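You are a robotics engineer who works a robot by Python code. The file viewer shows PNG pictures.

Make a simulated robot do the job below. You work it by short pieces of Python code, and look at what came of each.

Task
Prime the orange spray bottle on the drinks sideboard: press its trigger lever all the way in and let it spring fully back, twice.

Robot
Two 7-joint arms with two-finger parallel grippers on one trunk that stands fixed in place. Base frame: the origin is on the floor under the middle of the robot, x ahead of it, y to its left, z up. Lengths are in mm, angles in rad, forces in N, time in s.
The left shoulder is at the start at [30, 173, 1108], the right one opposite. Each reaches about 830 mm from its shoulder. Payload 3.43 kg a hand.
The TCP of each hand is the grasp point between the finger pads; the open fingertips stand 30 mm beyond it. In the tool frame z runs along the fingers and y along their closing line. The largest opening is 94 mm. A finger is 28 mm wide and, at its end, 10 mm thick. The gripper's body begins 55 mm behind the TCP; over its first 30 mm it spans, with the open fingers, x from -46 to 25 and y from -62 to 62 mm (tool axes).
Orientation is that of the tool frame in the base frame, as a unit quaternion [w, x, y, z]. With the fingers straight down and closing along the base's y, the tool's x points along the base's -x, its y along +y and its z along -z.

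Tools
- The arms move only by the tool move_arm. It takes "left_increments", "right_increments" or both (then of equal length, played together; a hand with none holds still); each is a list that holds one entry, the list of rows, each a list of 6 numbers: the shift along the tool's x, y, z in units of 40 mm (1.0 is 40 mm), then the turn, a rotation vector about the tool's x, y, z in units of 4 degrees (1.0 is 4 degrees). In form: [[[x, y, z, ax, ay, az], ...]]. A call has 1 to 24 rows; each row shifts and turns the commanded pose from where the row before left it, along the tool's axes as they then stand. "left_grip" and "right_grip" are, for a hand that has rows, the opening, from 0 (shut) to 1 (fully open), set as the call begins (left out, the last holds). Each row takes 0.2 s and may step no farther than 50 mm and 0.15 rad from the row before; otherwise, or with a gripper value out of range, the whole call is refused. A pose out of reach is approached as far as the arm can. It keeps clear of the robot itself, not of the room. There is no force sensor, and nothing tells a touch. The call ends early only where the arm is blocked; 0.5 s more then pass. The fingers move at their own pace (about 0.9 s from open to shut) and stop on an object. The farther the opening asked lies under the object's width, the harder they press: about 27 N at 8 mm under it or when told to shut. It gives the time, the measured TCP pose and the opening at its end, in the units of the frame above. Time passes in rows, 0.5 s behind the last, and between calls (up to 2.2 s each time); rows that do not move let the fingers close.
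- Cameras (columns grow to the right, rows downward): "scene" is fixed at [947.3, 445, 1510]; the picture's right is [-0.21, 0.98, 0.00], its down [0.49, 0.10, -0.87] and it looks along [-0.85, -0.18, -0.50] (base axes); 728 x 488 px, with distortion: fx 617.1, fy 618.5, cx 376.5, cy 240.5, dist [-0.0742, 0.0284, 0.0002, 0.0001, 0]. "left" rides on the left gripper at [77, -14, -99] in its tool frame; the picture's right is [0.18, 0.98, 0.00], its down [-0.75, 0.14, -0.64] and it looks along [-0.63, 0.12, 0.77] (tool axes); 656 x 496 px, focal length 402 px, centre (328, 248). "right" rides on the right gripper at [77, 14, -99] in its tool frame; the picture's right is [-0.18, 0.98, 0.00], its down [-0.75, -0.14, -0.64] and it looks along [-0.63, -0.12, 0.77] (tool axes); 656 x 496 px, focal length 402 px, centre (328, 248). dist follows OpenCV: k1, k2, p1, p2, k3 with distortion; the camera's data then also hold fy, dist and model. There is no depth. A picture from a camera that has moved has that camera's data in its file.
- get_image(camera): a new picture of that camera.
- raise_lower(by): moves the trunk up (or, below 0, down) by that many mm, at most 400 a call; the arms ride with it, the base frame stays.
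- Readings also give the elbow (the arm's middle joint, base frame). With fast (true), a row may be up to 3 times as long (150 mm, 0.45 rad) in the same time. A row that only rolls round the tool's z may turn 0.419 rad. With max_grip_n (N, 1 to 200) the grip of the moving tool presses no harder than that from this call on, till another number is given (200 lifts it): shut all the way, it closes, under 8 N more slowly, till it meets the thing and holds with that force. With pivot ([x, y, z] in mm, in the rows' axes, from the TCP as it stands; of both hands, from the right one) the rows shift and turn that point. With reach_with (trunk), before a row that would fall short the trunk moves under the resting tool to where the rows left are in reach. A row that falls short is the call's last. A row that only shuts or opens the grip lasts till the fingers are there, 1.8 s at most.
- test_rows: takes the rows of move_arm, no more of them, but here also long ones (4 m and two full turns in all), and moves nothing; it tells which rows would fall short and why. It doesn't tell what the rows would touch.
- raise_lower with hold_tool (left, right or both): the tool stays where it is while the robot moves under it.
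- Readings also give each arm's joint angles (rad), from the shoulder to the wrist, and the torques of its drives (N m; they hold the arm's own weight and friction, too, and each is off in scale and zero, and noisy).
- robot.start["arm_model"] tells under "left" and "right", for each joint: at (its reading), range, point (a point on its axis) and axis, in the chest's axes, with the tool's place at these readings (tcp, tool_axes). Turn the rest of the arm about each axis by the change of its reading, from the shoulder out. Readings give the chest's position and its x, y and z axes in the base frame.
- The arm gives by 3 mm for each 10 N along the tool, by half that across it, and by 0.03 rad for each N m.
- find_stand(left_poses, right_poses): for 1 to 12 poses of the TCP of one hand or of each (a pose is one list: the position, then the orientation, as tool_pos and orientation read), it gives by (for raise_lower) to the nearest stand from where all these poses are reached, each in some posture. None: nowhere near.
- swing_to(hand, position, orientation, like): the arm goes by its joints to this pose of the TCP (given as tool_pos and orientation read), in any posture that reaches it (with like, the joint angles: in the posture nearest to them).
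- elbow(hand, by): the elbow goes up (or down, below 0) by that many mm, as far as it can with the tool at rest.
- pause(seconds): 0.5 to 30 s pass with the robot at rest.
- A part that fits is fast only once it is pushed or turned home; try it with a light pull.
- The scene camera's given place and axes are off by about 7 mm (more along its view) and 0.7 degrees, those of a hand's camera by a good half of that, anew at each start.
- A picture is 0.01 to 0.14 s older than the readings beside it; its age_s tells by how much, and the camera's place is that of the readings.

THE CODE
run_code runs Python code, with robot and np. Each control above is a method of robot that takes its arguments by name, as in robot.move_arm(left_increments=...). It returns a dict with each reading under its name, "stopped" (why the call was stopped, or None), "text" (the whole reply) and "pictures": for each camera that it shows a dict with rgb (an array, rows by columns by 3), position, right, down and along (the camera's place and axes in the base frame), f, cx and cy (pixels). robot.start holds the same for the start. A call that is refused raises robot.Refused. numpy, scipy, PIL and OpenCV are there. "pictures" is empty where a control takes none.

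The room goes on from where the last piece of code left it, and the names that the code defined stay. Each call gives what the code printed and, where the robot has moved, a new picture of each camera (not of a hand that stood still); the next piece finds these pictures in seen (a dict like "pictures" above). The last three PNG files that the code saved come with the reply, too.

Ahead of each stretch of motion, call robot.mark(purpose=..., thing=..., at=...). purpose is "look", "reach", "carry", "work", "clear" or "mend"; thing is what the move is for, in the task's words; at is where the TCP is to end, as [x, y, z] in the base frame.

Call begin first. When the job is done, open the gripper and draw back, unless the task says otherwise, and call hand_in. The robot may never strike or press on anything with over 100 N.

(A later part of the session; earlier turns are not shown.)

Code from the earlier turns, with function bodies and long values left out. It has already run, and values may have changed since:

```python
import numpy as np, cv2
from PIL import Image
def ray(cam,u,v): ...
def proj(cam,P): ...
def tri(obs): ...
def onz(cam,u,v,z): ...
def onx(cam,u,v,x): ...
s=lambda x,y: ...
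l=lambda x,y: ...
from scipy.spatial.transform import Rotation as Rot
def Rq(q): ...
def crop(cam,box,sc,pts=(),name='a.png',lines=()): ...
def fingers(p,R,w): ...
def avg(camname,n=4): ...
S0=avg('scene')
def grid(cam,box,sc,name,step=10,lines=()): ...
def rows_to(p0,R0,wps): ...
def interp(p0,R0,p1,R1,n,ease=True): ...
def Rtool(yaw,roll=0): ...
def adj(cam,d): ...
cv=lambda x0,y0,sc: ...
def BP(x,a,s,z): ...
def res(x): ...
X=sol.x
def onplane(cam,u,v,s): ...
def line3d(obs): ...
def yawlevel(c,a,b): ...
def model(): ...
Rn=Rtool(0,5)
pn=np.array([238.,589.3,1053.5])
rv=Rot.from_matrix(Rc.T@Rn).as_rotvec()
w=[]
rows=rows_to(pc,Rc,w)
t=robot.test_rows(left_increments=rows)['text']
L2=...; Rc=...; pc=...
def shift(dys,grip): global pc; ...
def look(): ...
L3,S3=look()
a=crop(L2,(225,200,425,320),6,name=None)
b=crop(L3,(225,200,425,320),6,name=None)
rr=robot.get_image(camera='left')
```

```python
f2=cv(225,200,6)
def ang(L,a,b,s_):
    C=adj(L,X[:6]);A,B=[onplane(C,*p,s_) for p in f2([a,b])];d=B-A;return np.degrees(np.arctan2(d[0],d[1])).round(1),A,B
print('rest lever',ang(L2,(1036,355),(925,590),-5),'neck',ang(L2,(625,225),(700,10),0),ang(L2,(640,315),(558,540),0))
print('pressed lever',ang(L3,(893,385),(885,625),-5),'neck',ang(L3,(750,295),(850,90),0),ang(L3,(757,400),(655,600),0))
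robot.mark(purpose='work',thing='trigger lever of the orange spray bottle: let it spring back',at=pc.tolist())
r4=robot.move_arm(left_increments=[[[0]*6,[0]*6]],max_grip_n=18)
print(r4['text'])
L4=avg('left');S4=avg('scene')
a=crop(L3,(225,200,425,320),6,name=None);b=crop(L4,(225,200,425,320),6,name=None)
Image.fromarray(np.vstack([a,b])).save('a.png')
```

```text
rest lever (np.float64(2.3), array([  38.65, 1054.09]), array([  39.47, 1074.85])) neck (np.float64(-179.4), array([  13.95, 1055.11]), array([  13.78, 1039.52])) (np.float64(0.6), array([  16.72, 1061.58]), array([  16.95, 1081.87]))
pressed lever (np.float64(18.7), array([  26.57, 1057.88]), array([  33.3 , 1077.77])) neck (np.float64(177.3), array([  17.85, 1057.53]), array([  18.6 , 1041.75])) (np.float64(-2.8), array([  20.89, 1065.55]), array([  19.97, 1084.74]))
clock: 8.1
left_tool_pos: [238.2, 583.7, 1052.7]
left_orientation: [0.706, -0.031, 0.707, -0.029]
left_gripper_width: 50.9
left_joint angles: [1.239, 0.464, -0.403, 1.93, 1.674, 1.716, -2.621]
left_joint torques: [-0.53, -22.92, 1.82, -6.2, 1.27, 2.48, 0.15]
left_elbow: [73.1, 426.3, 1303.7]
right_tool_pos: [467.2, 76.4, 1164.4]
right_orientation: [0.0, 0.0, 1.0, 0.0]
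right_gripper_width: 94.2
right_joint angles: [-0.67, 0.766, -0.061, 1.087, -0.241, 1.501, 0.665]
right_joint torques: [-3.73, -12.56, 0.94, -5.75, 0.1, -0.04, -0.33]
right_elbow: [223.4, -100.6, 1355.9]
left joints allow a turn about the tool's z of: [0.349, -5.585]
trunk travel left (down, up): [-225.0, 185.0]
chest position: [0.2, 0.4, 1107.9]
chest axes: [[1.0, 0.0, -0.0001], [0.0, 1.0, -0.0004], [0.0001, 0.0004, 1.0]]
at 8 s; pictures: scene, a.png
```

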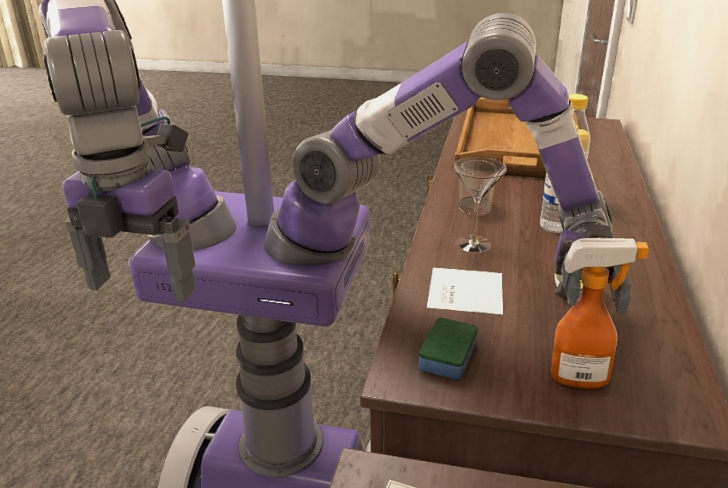

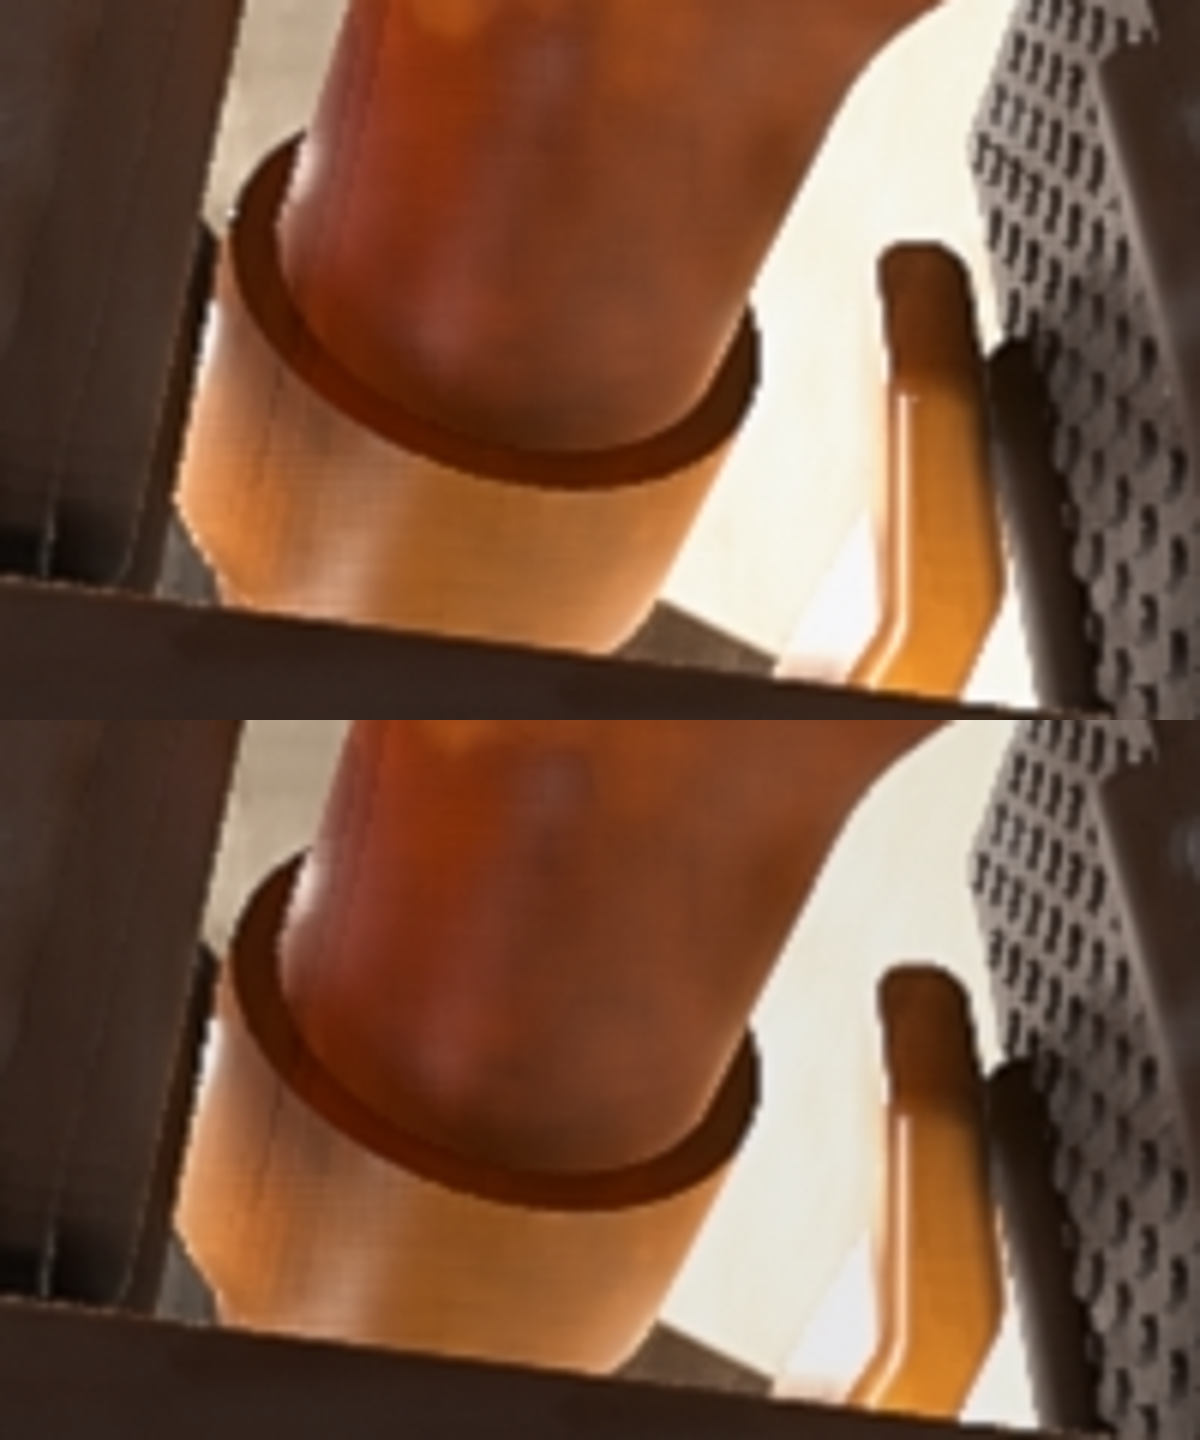

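```python
robot.mark(purpose='work',thing='trigger lever of the orange spray bottle: let it spring back',at=(pc+[0,9,0]).tolist())
r5=shift([0,2.5,4.5,2,0],84/94)
L5,S5=look()
```

```text
{'clock': 9.9, 'stopped': None, 'left_tool_pos': [239.1, 591.4, 1055.1], 'left_orientation': [0.706, -0.03, 0.707, -0.03], 'left_gripper_width': 83.8, 'left_joint torques': [-0.39, -21.14, 1.4, -4.81, 0.83, 1.28, 0.12]}
at 10 s; pictures: scene, left, a.png, b.png
```

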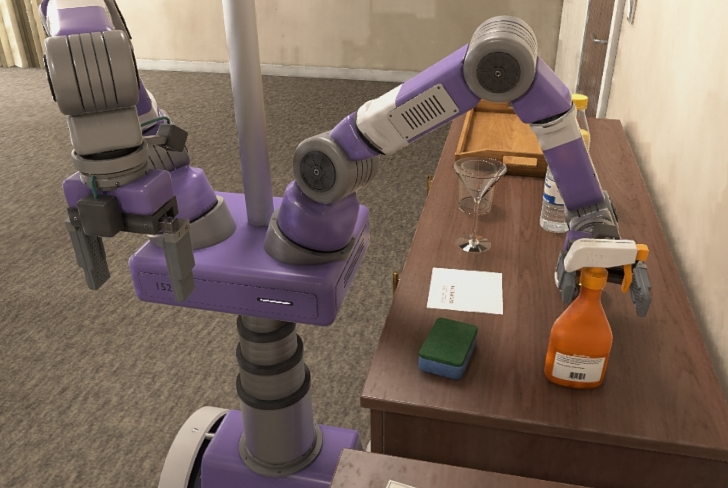

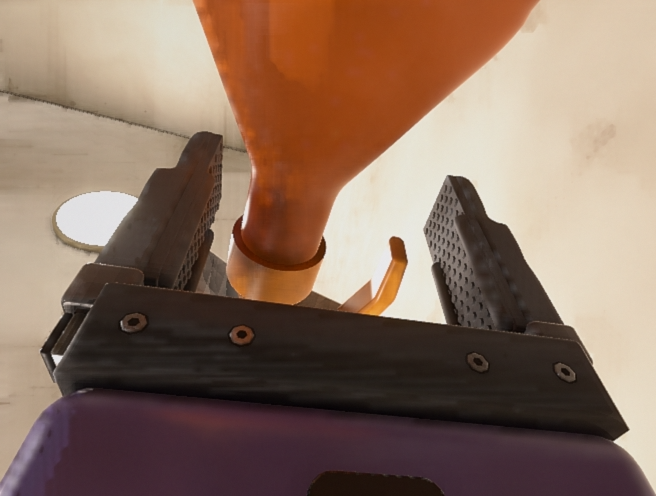

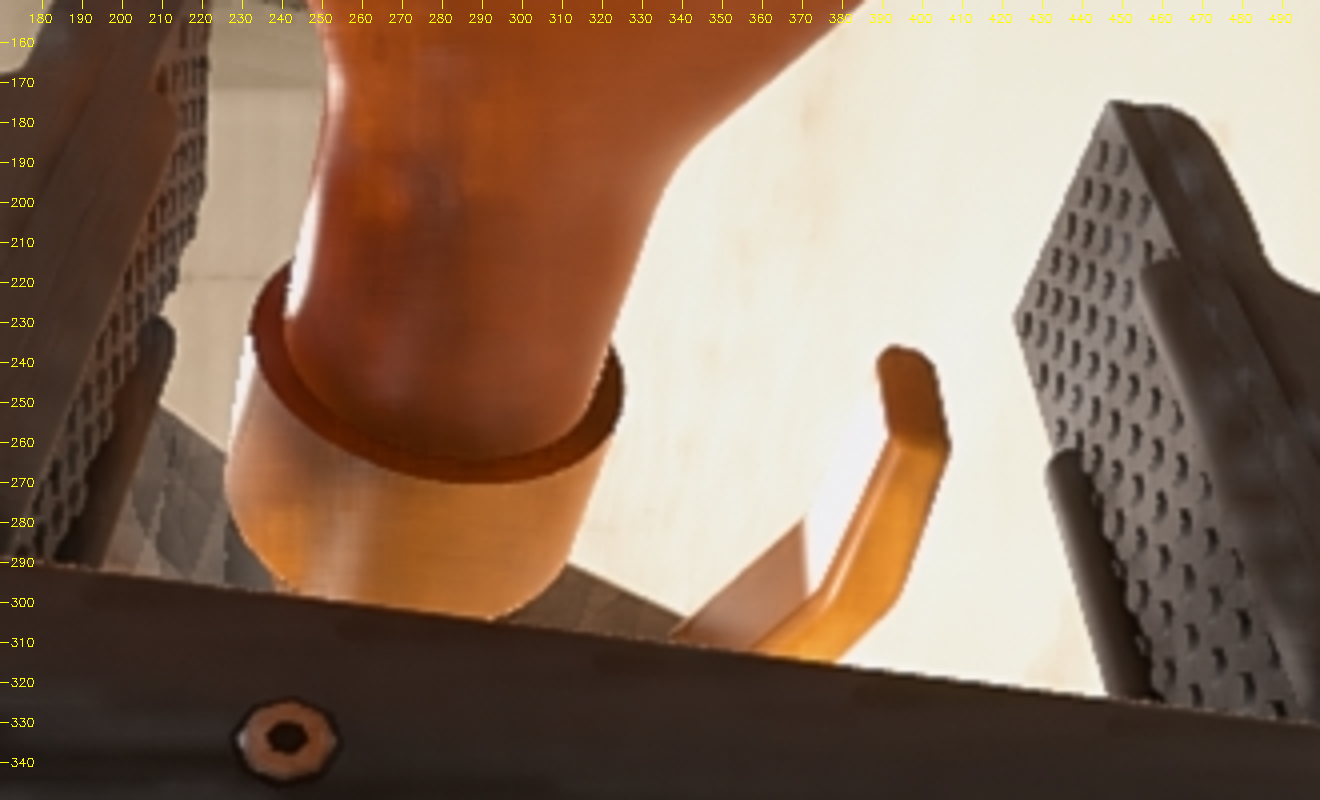

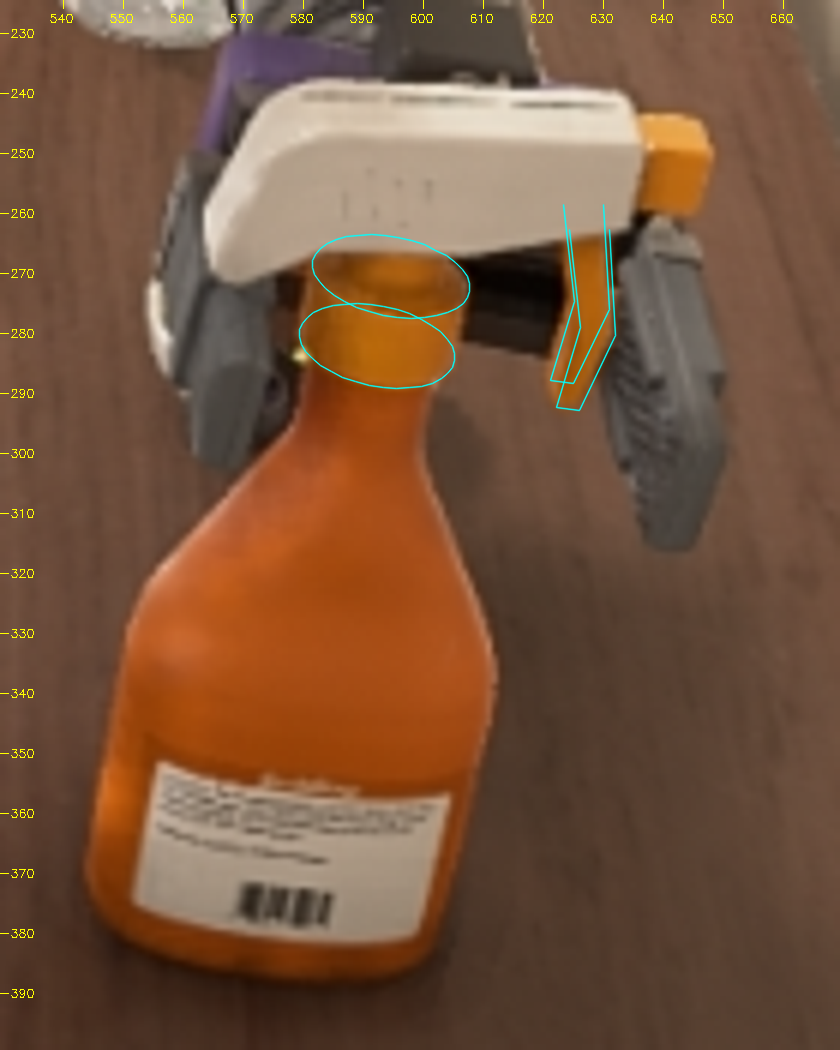

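```python
robot.mark(purpose='work',thing='trigger lever of the orange spray bottle: second press',at=(pc+[0,-9,0]).tolist())
r6=shift([-1,-2,-2,-2.5,-1.5,0,0],0.28)
L6,S6=look()
a=crop(L3,(225,200,425,320),6,name=None);b=crop(L6,(225,200,425,320),6,name=None)
Image.fromarray(np.vstack([a,b])).save('a.png')
```

```text
{'clock': 12.1, 'stopped': None, 'left_tool_pos': [238.3, 582.8, 1053.0], 'left_orientation': [0.708, -0.033, 0.705, -0.031], 'left_gripper_width': 51.3, 'left_joint torques': [-0.42, -21.71, 1.82, -5.79, 1.1, 2.11, 0.03]}
at 12 s; pictures: scene, left, b.png, a.png
```

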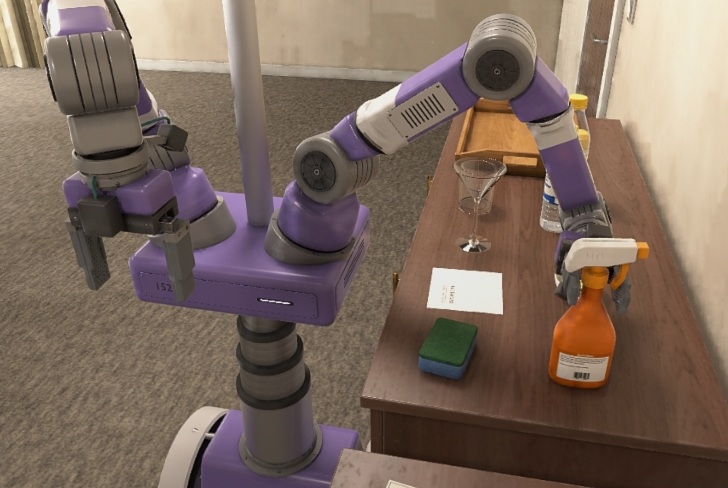

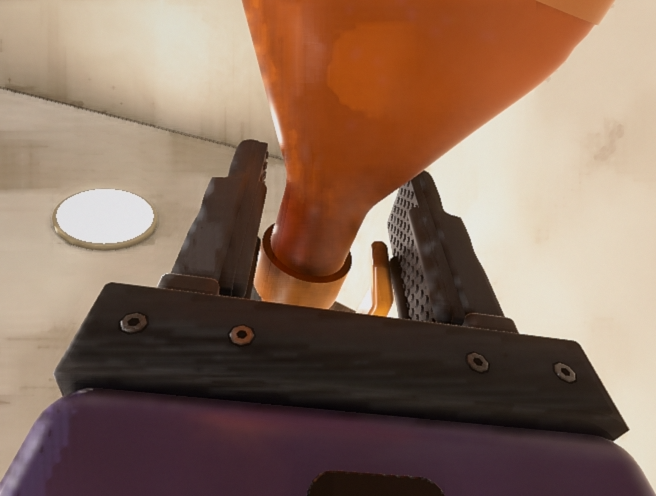

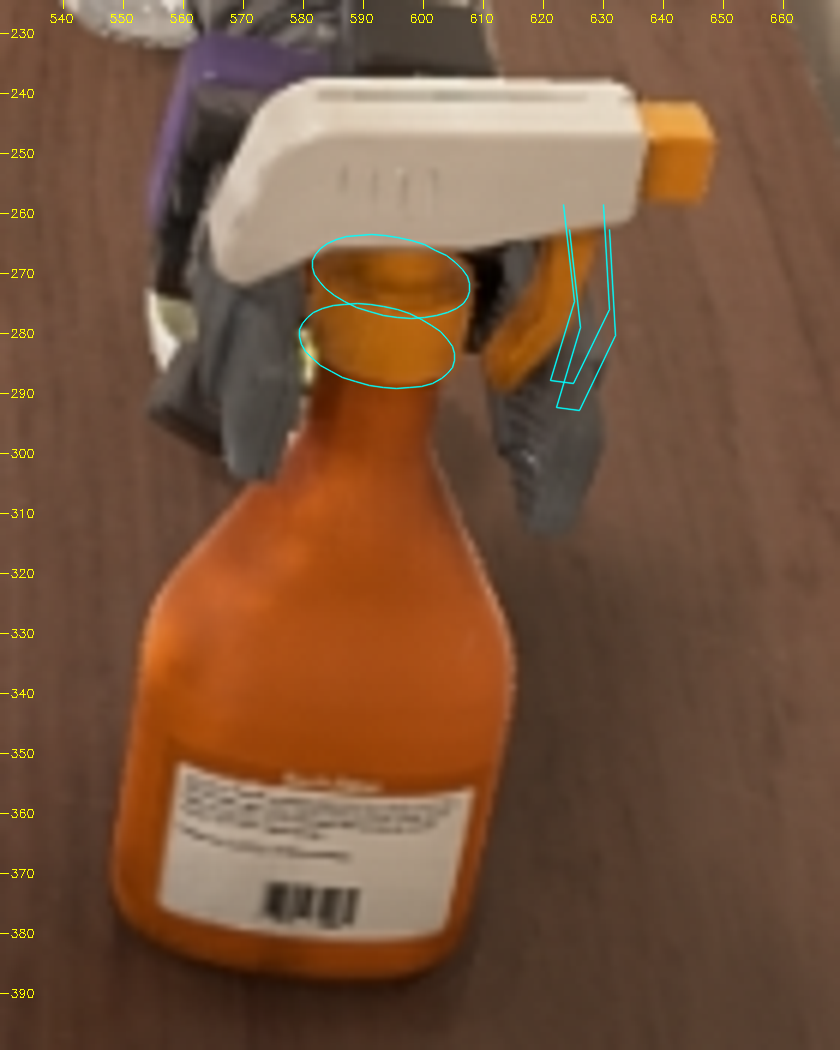

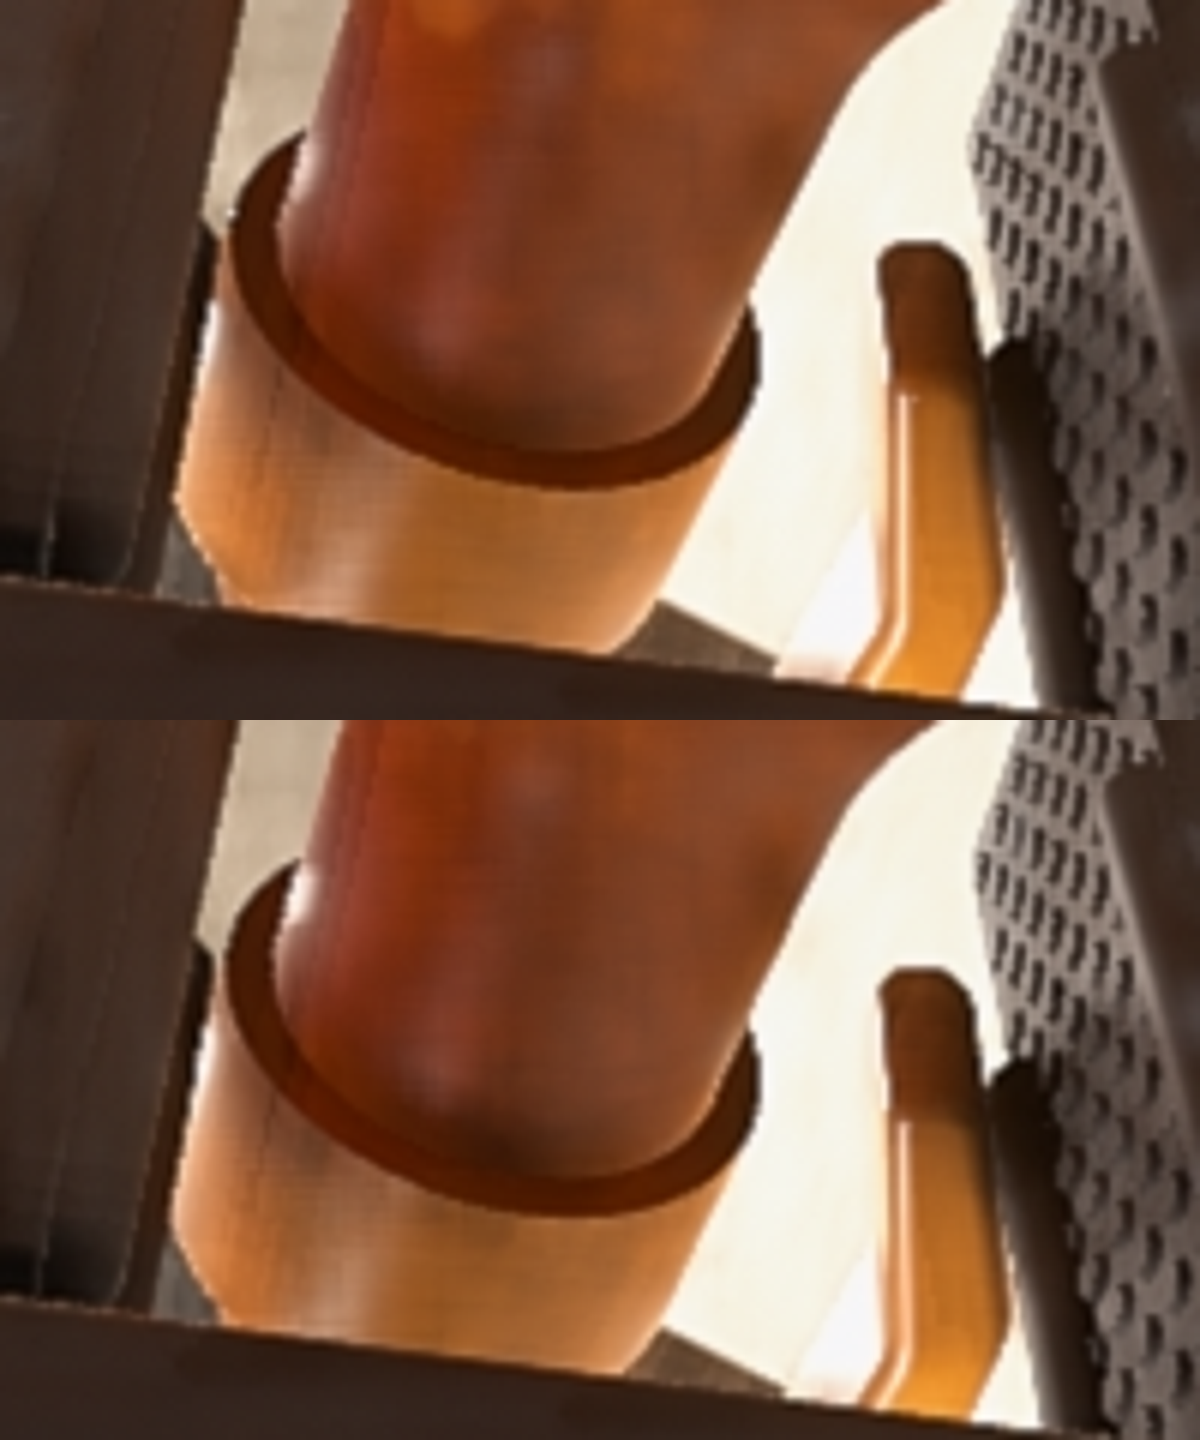

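```python
robot.mark(purpose='work',thing='trigger lever of the orange spray bottle: let it spring back',at=(pc+[0,8,0]).tolist())
r7=shift([0,2.5,4,1.5,0],1.0)
L7=avg('left',2)
if r7['left_gripper_width']>85 and r7['stopped'] is None:
    pn=pc+np.array([-100,-5,25.]);w=[]
    for tx,to in zip([.08,.25,.48,.7,.87,.96,1],[0,0,.03,.25,.6,.88,1]):
        w.append((pc+(pn-pc)*np.array([tx,to,to]),Rc))
    rows=rows_to(pc,Rc,w);t=robot.test_rows(left_increments=rows)['text'];print(t)
    if 'every row' in t:
        robot.mark(purpose='clear',thing='orange spray bottle',at=pn.tolist())
        r8=robot.move_arm(left_increments=rows);pc=pn;print(r8['text'])
L8,S8=look()
a=crop(L2,(215,200,425,320),6,name=None);b=crop(L7,(215,200,425,320),6,name=None)
Image.fromarray(np.vstack([a,b])).save('a.png')
Image.fromarray(np.hstack([crop(S0,(410,140,670,400),3,name=None),crop(S8,(410,140,670,400),3,name=None)])).save('c.png')
```

```text
{'clock': 13.9, 'stopped': None, 'left_tool_pos': [238.7, 591.0, 1054.0], 'left_orientation': [0.708, -0.03, 0.705, -0.033], 'left_gripper_width': 93.5, 'left_joint torques': [-0.25, -20.45, 1.33, -4.79, 0.82, 1.31, 0.09]}
every row is in reach
clock: 15.8
left_tool_pos: [137.9, 583.2, 1077.8]
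left_orientation: [0.708, -0.03, 0.705, -0.032]
left_gripper_width: 93.5
left_joint angles: [1.569, 0.426, -0.298, 1.878, 1.477, 1.861, -2.578]
left_joint torques: [0.8, -19.73, 1.18, -5.23, 0.73, 1.42, 0.08]
left_elbow: [17.2, 422.9, 1315.0]
right_tool_pos: [467.2, 76.2, 1164.3]
right_orientation: [0.0, 0.0, 1.0, 0.0]
right_gripper_width: 94.2
right_joint angles: [-0.67, 0.766, -0.061, 1.091, -0.241, 1.496, 0.665]
right_joint torques: [-3.82, -12.69, 0.89, -5.86, 0.09, -0.02, -0.34]
right_elbow: [226.0, -100.3, 1354.8]
left joints allow a turn about the tool's z of: [0.349, -5.585]
trunk travel left (down, up): [-225.0, 185.0]
chest position: [-0.6, -0.0, 1109.3]
chest axes: [[1.0, 0.0, -0.0002], [0.0, 1.0, -0.0001], [0.0002, 0.0001, 1.0]]
at 16 s; pictures: scene, left, b.png, a.png, c.png
```

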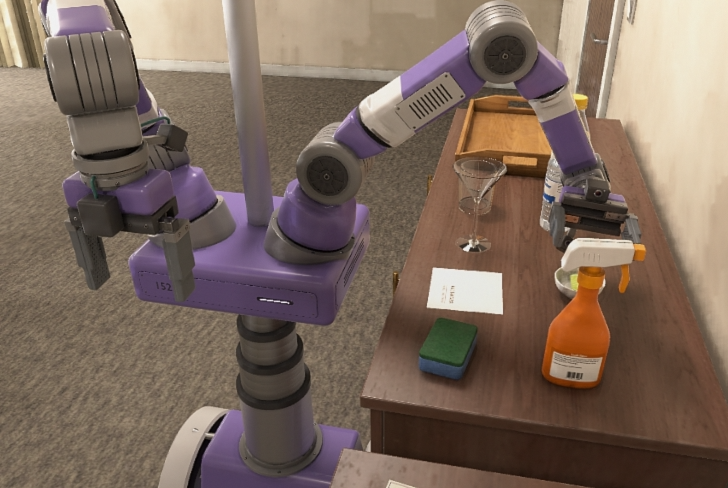

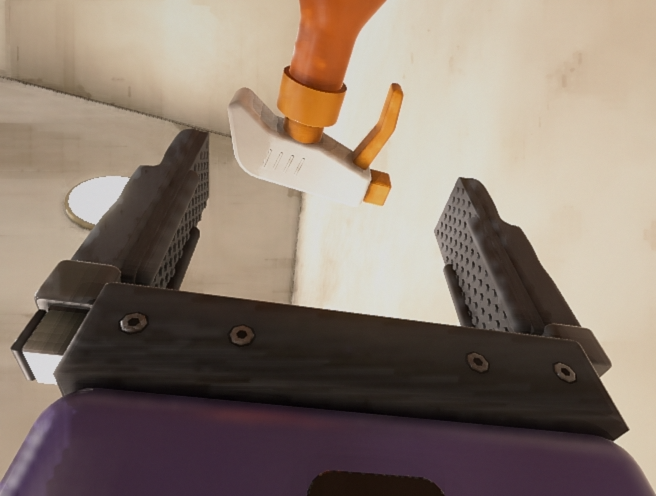

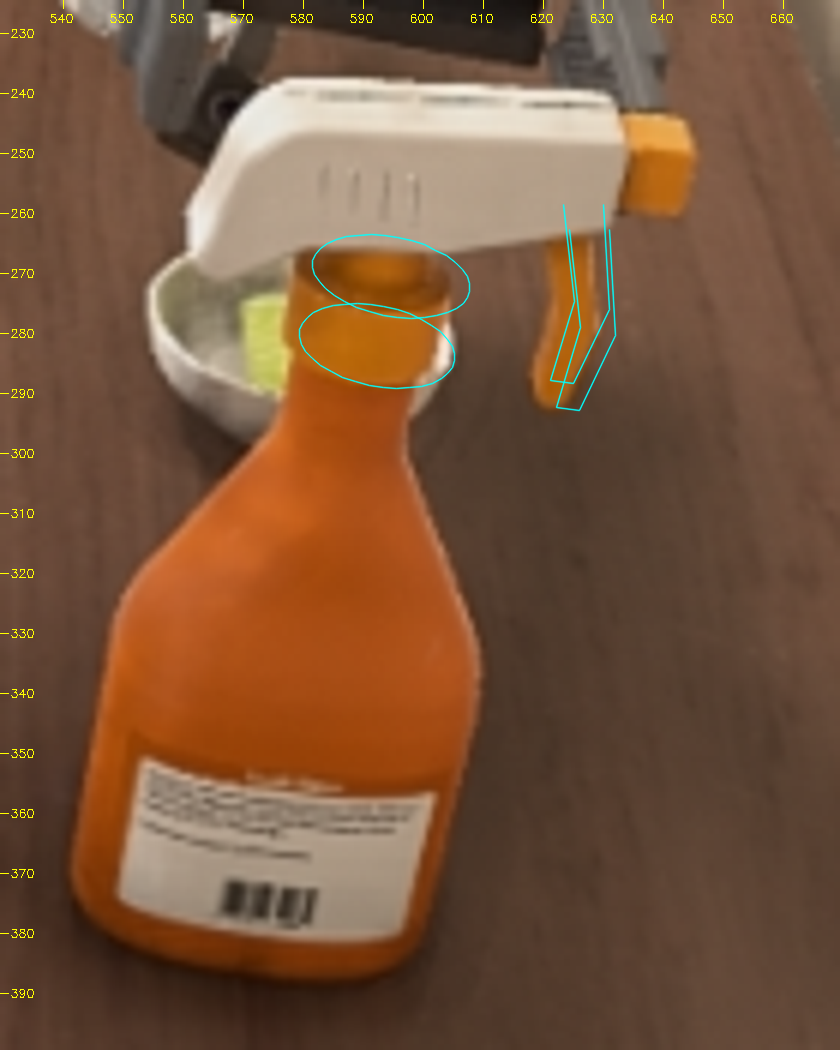

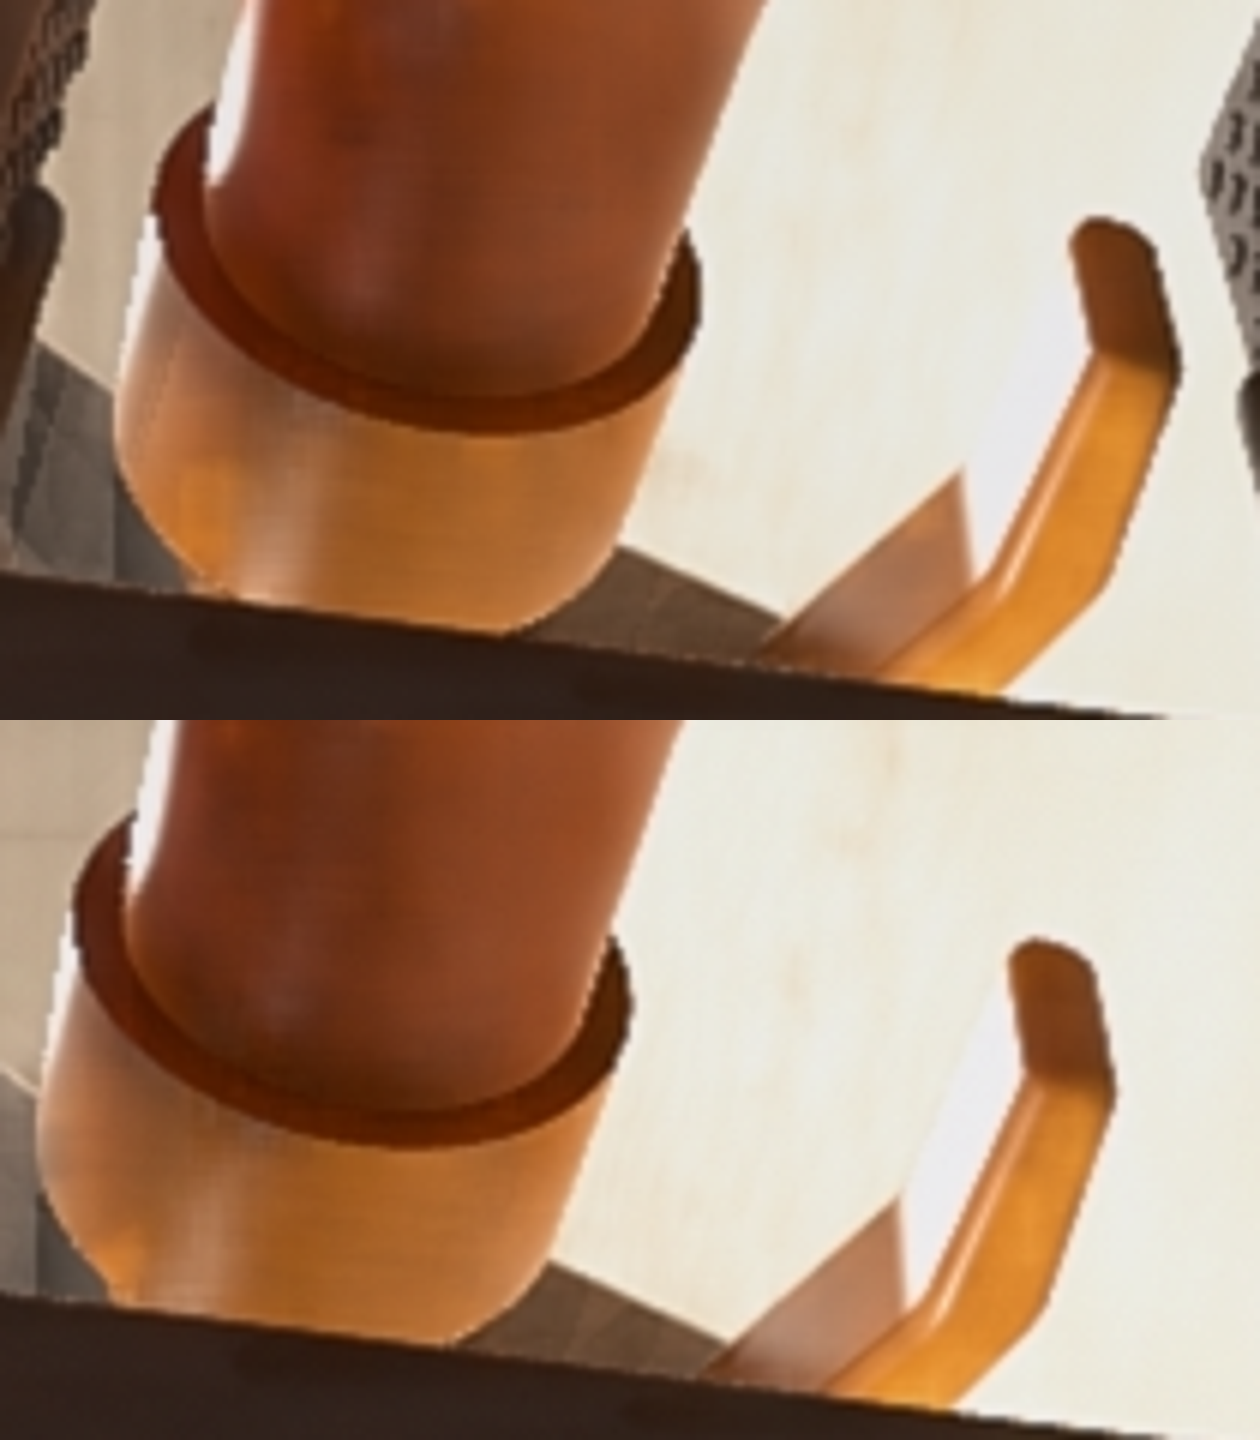

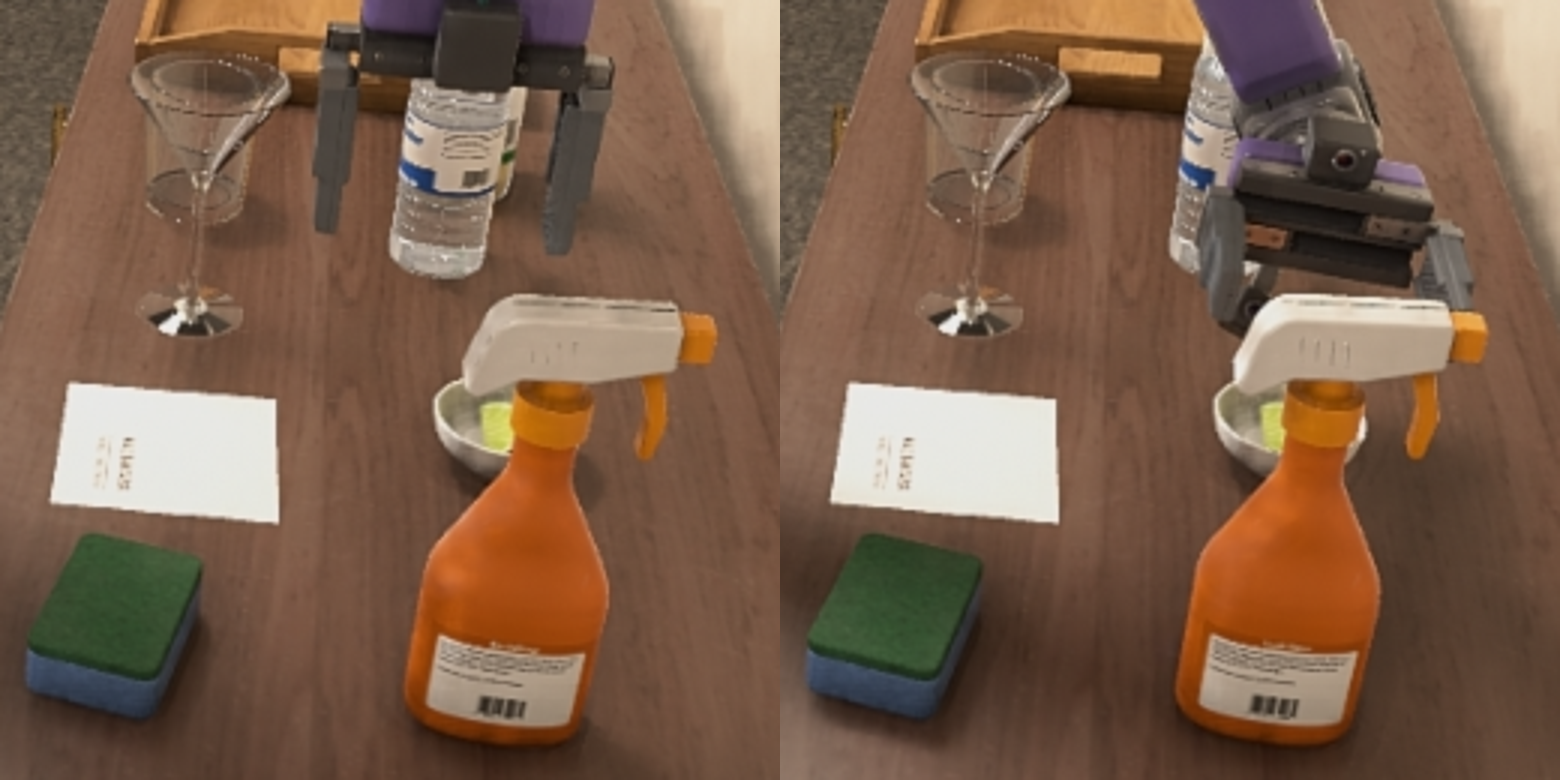

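Request:
hand_in()

```text
Handed in.
```

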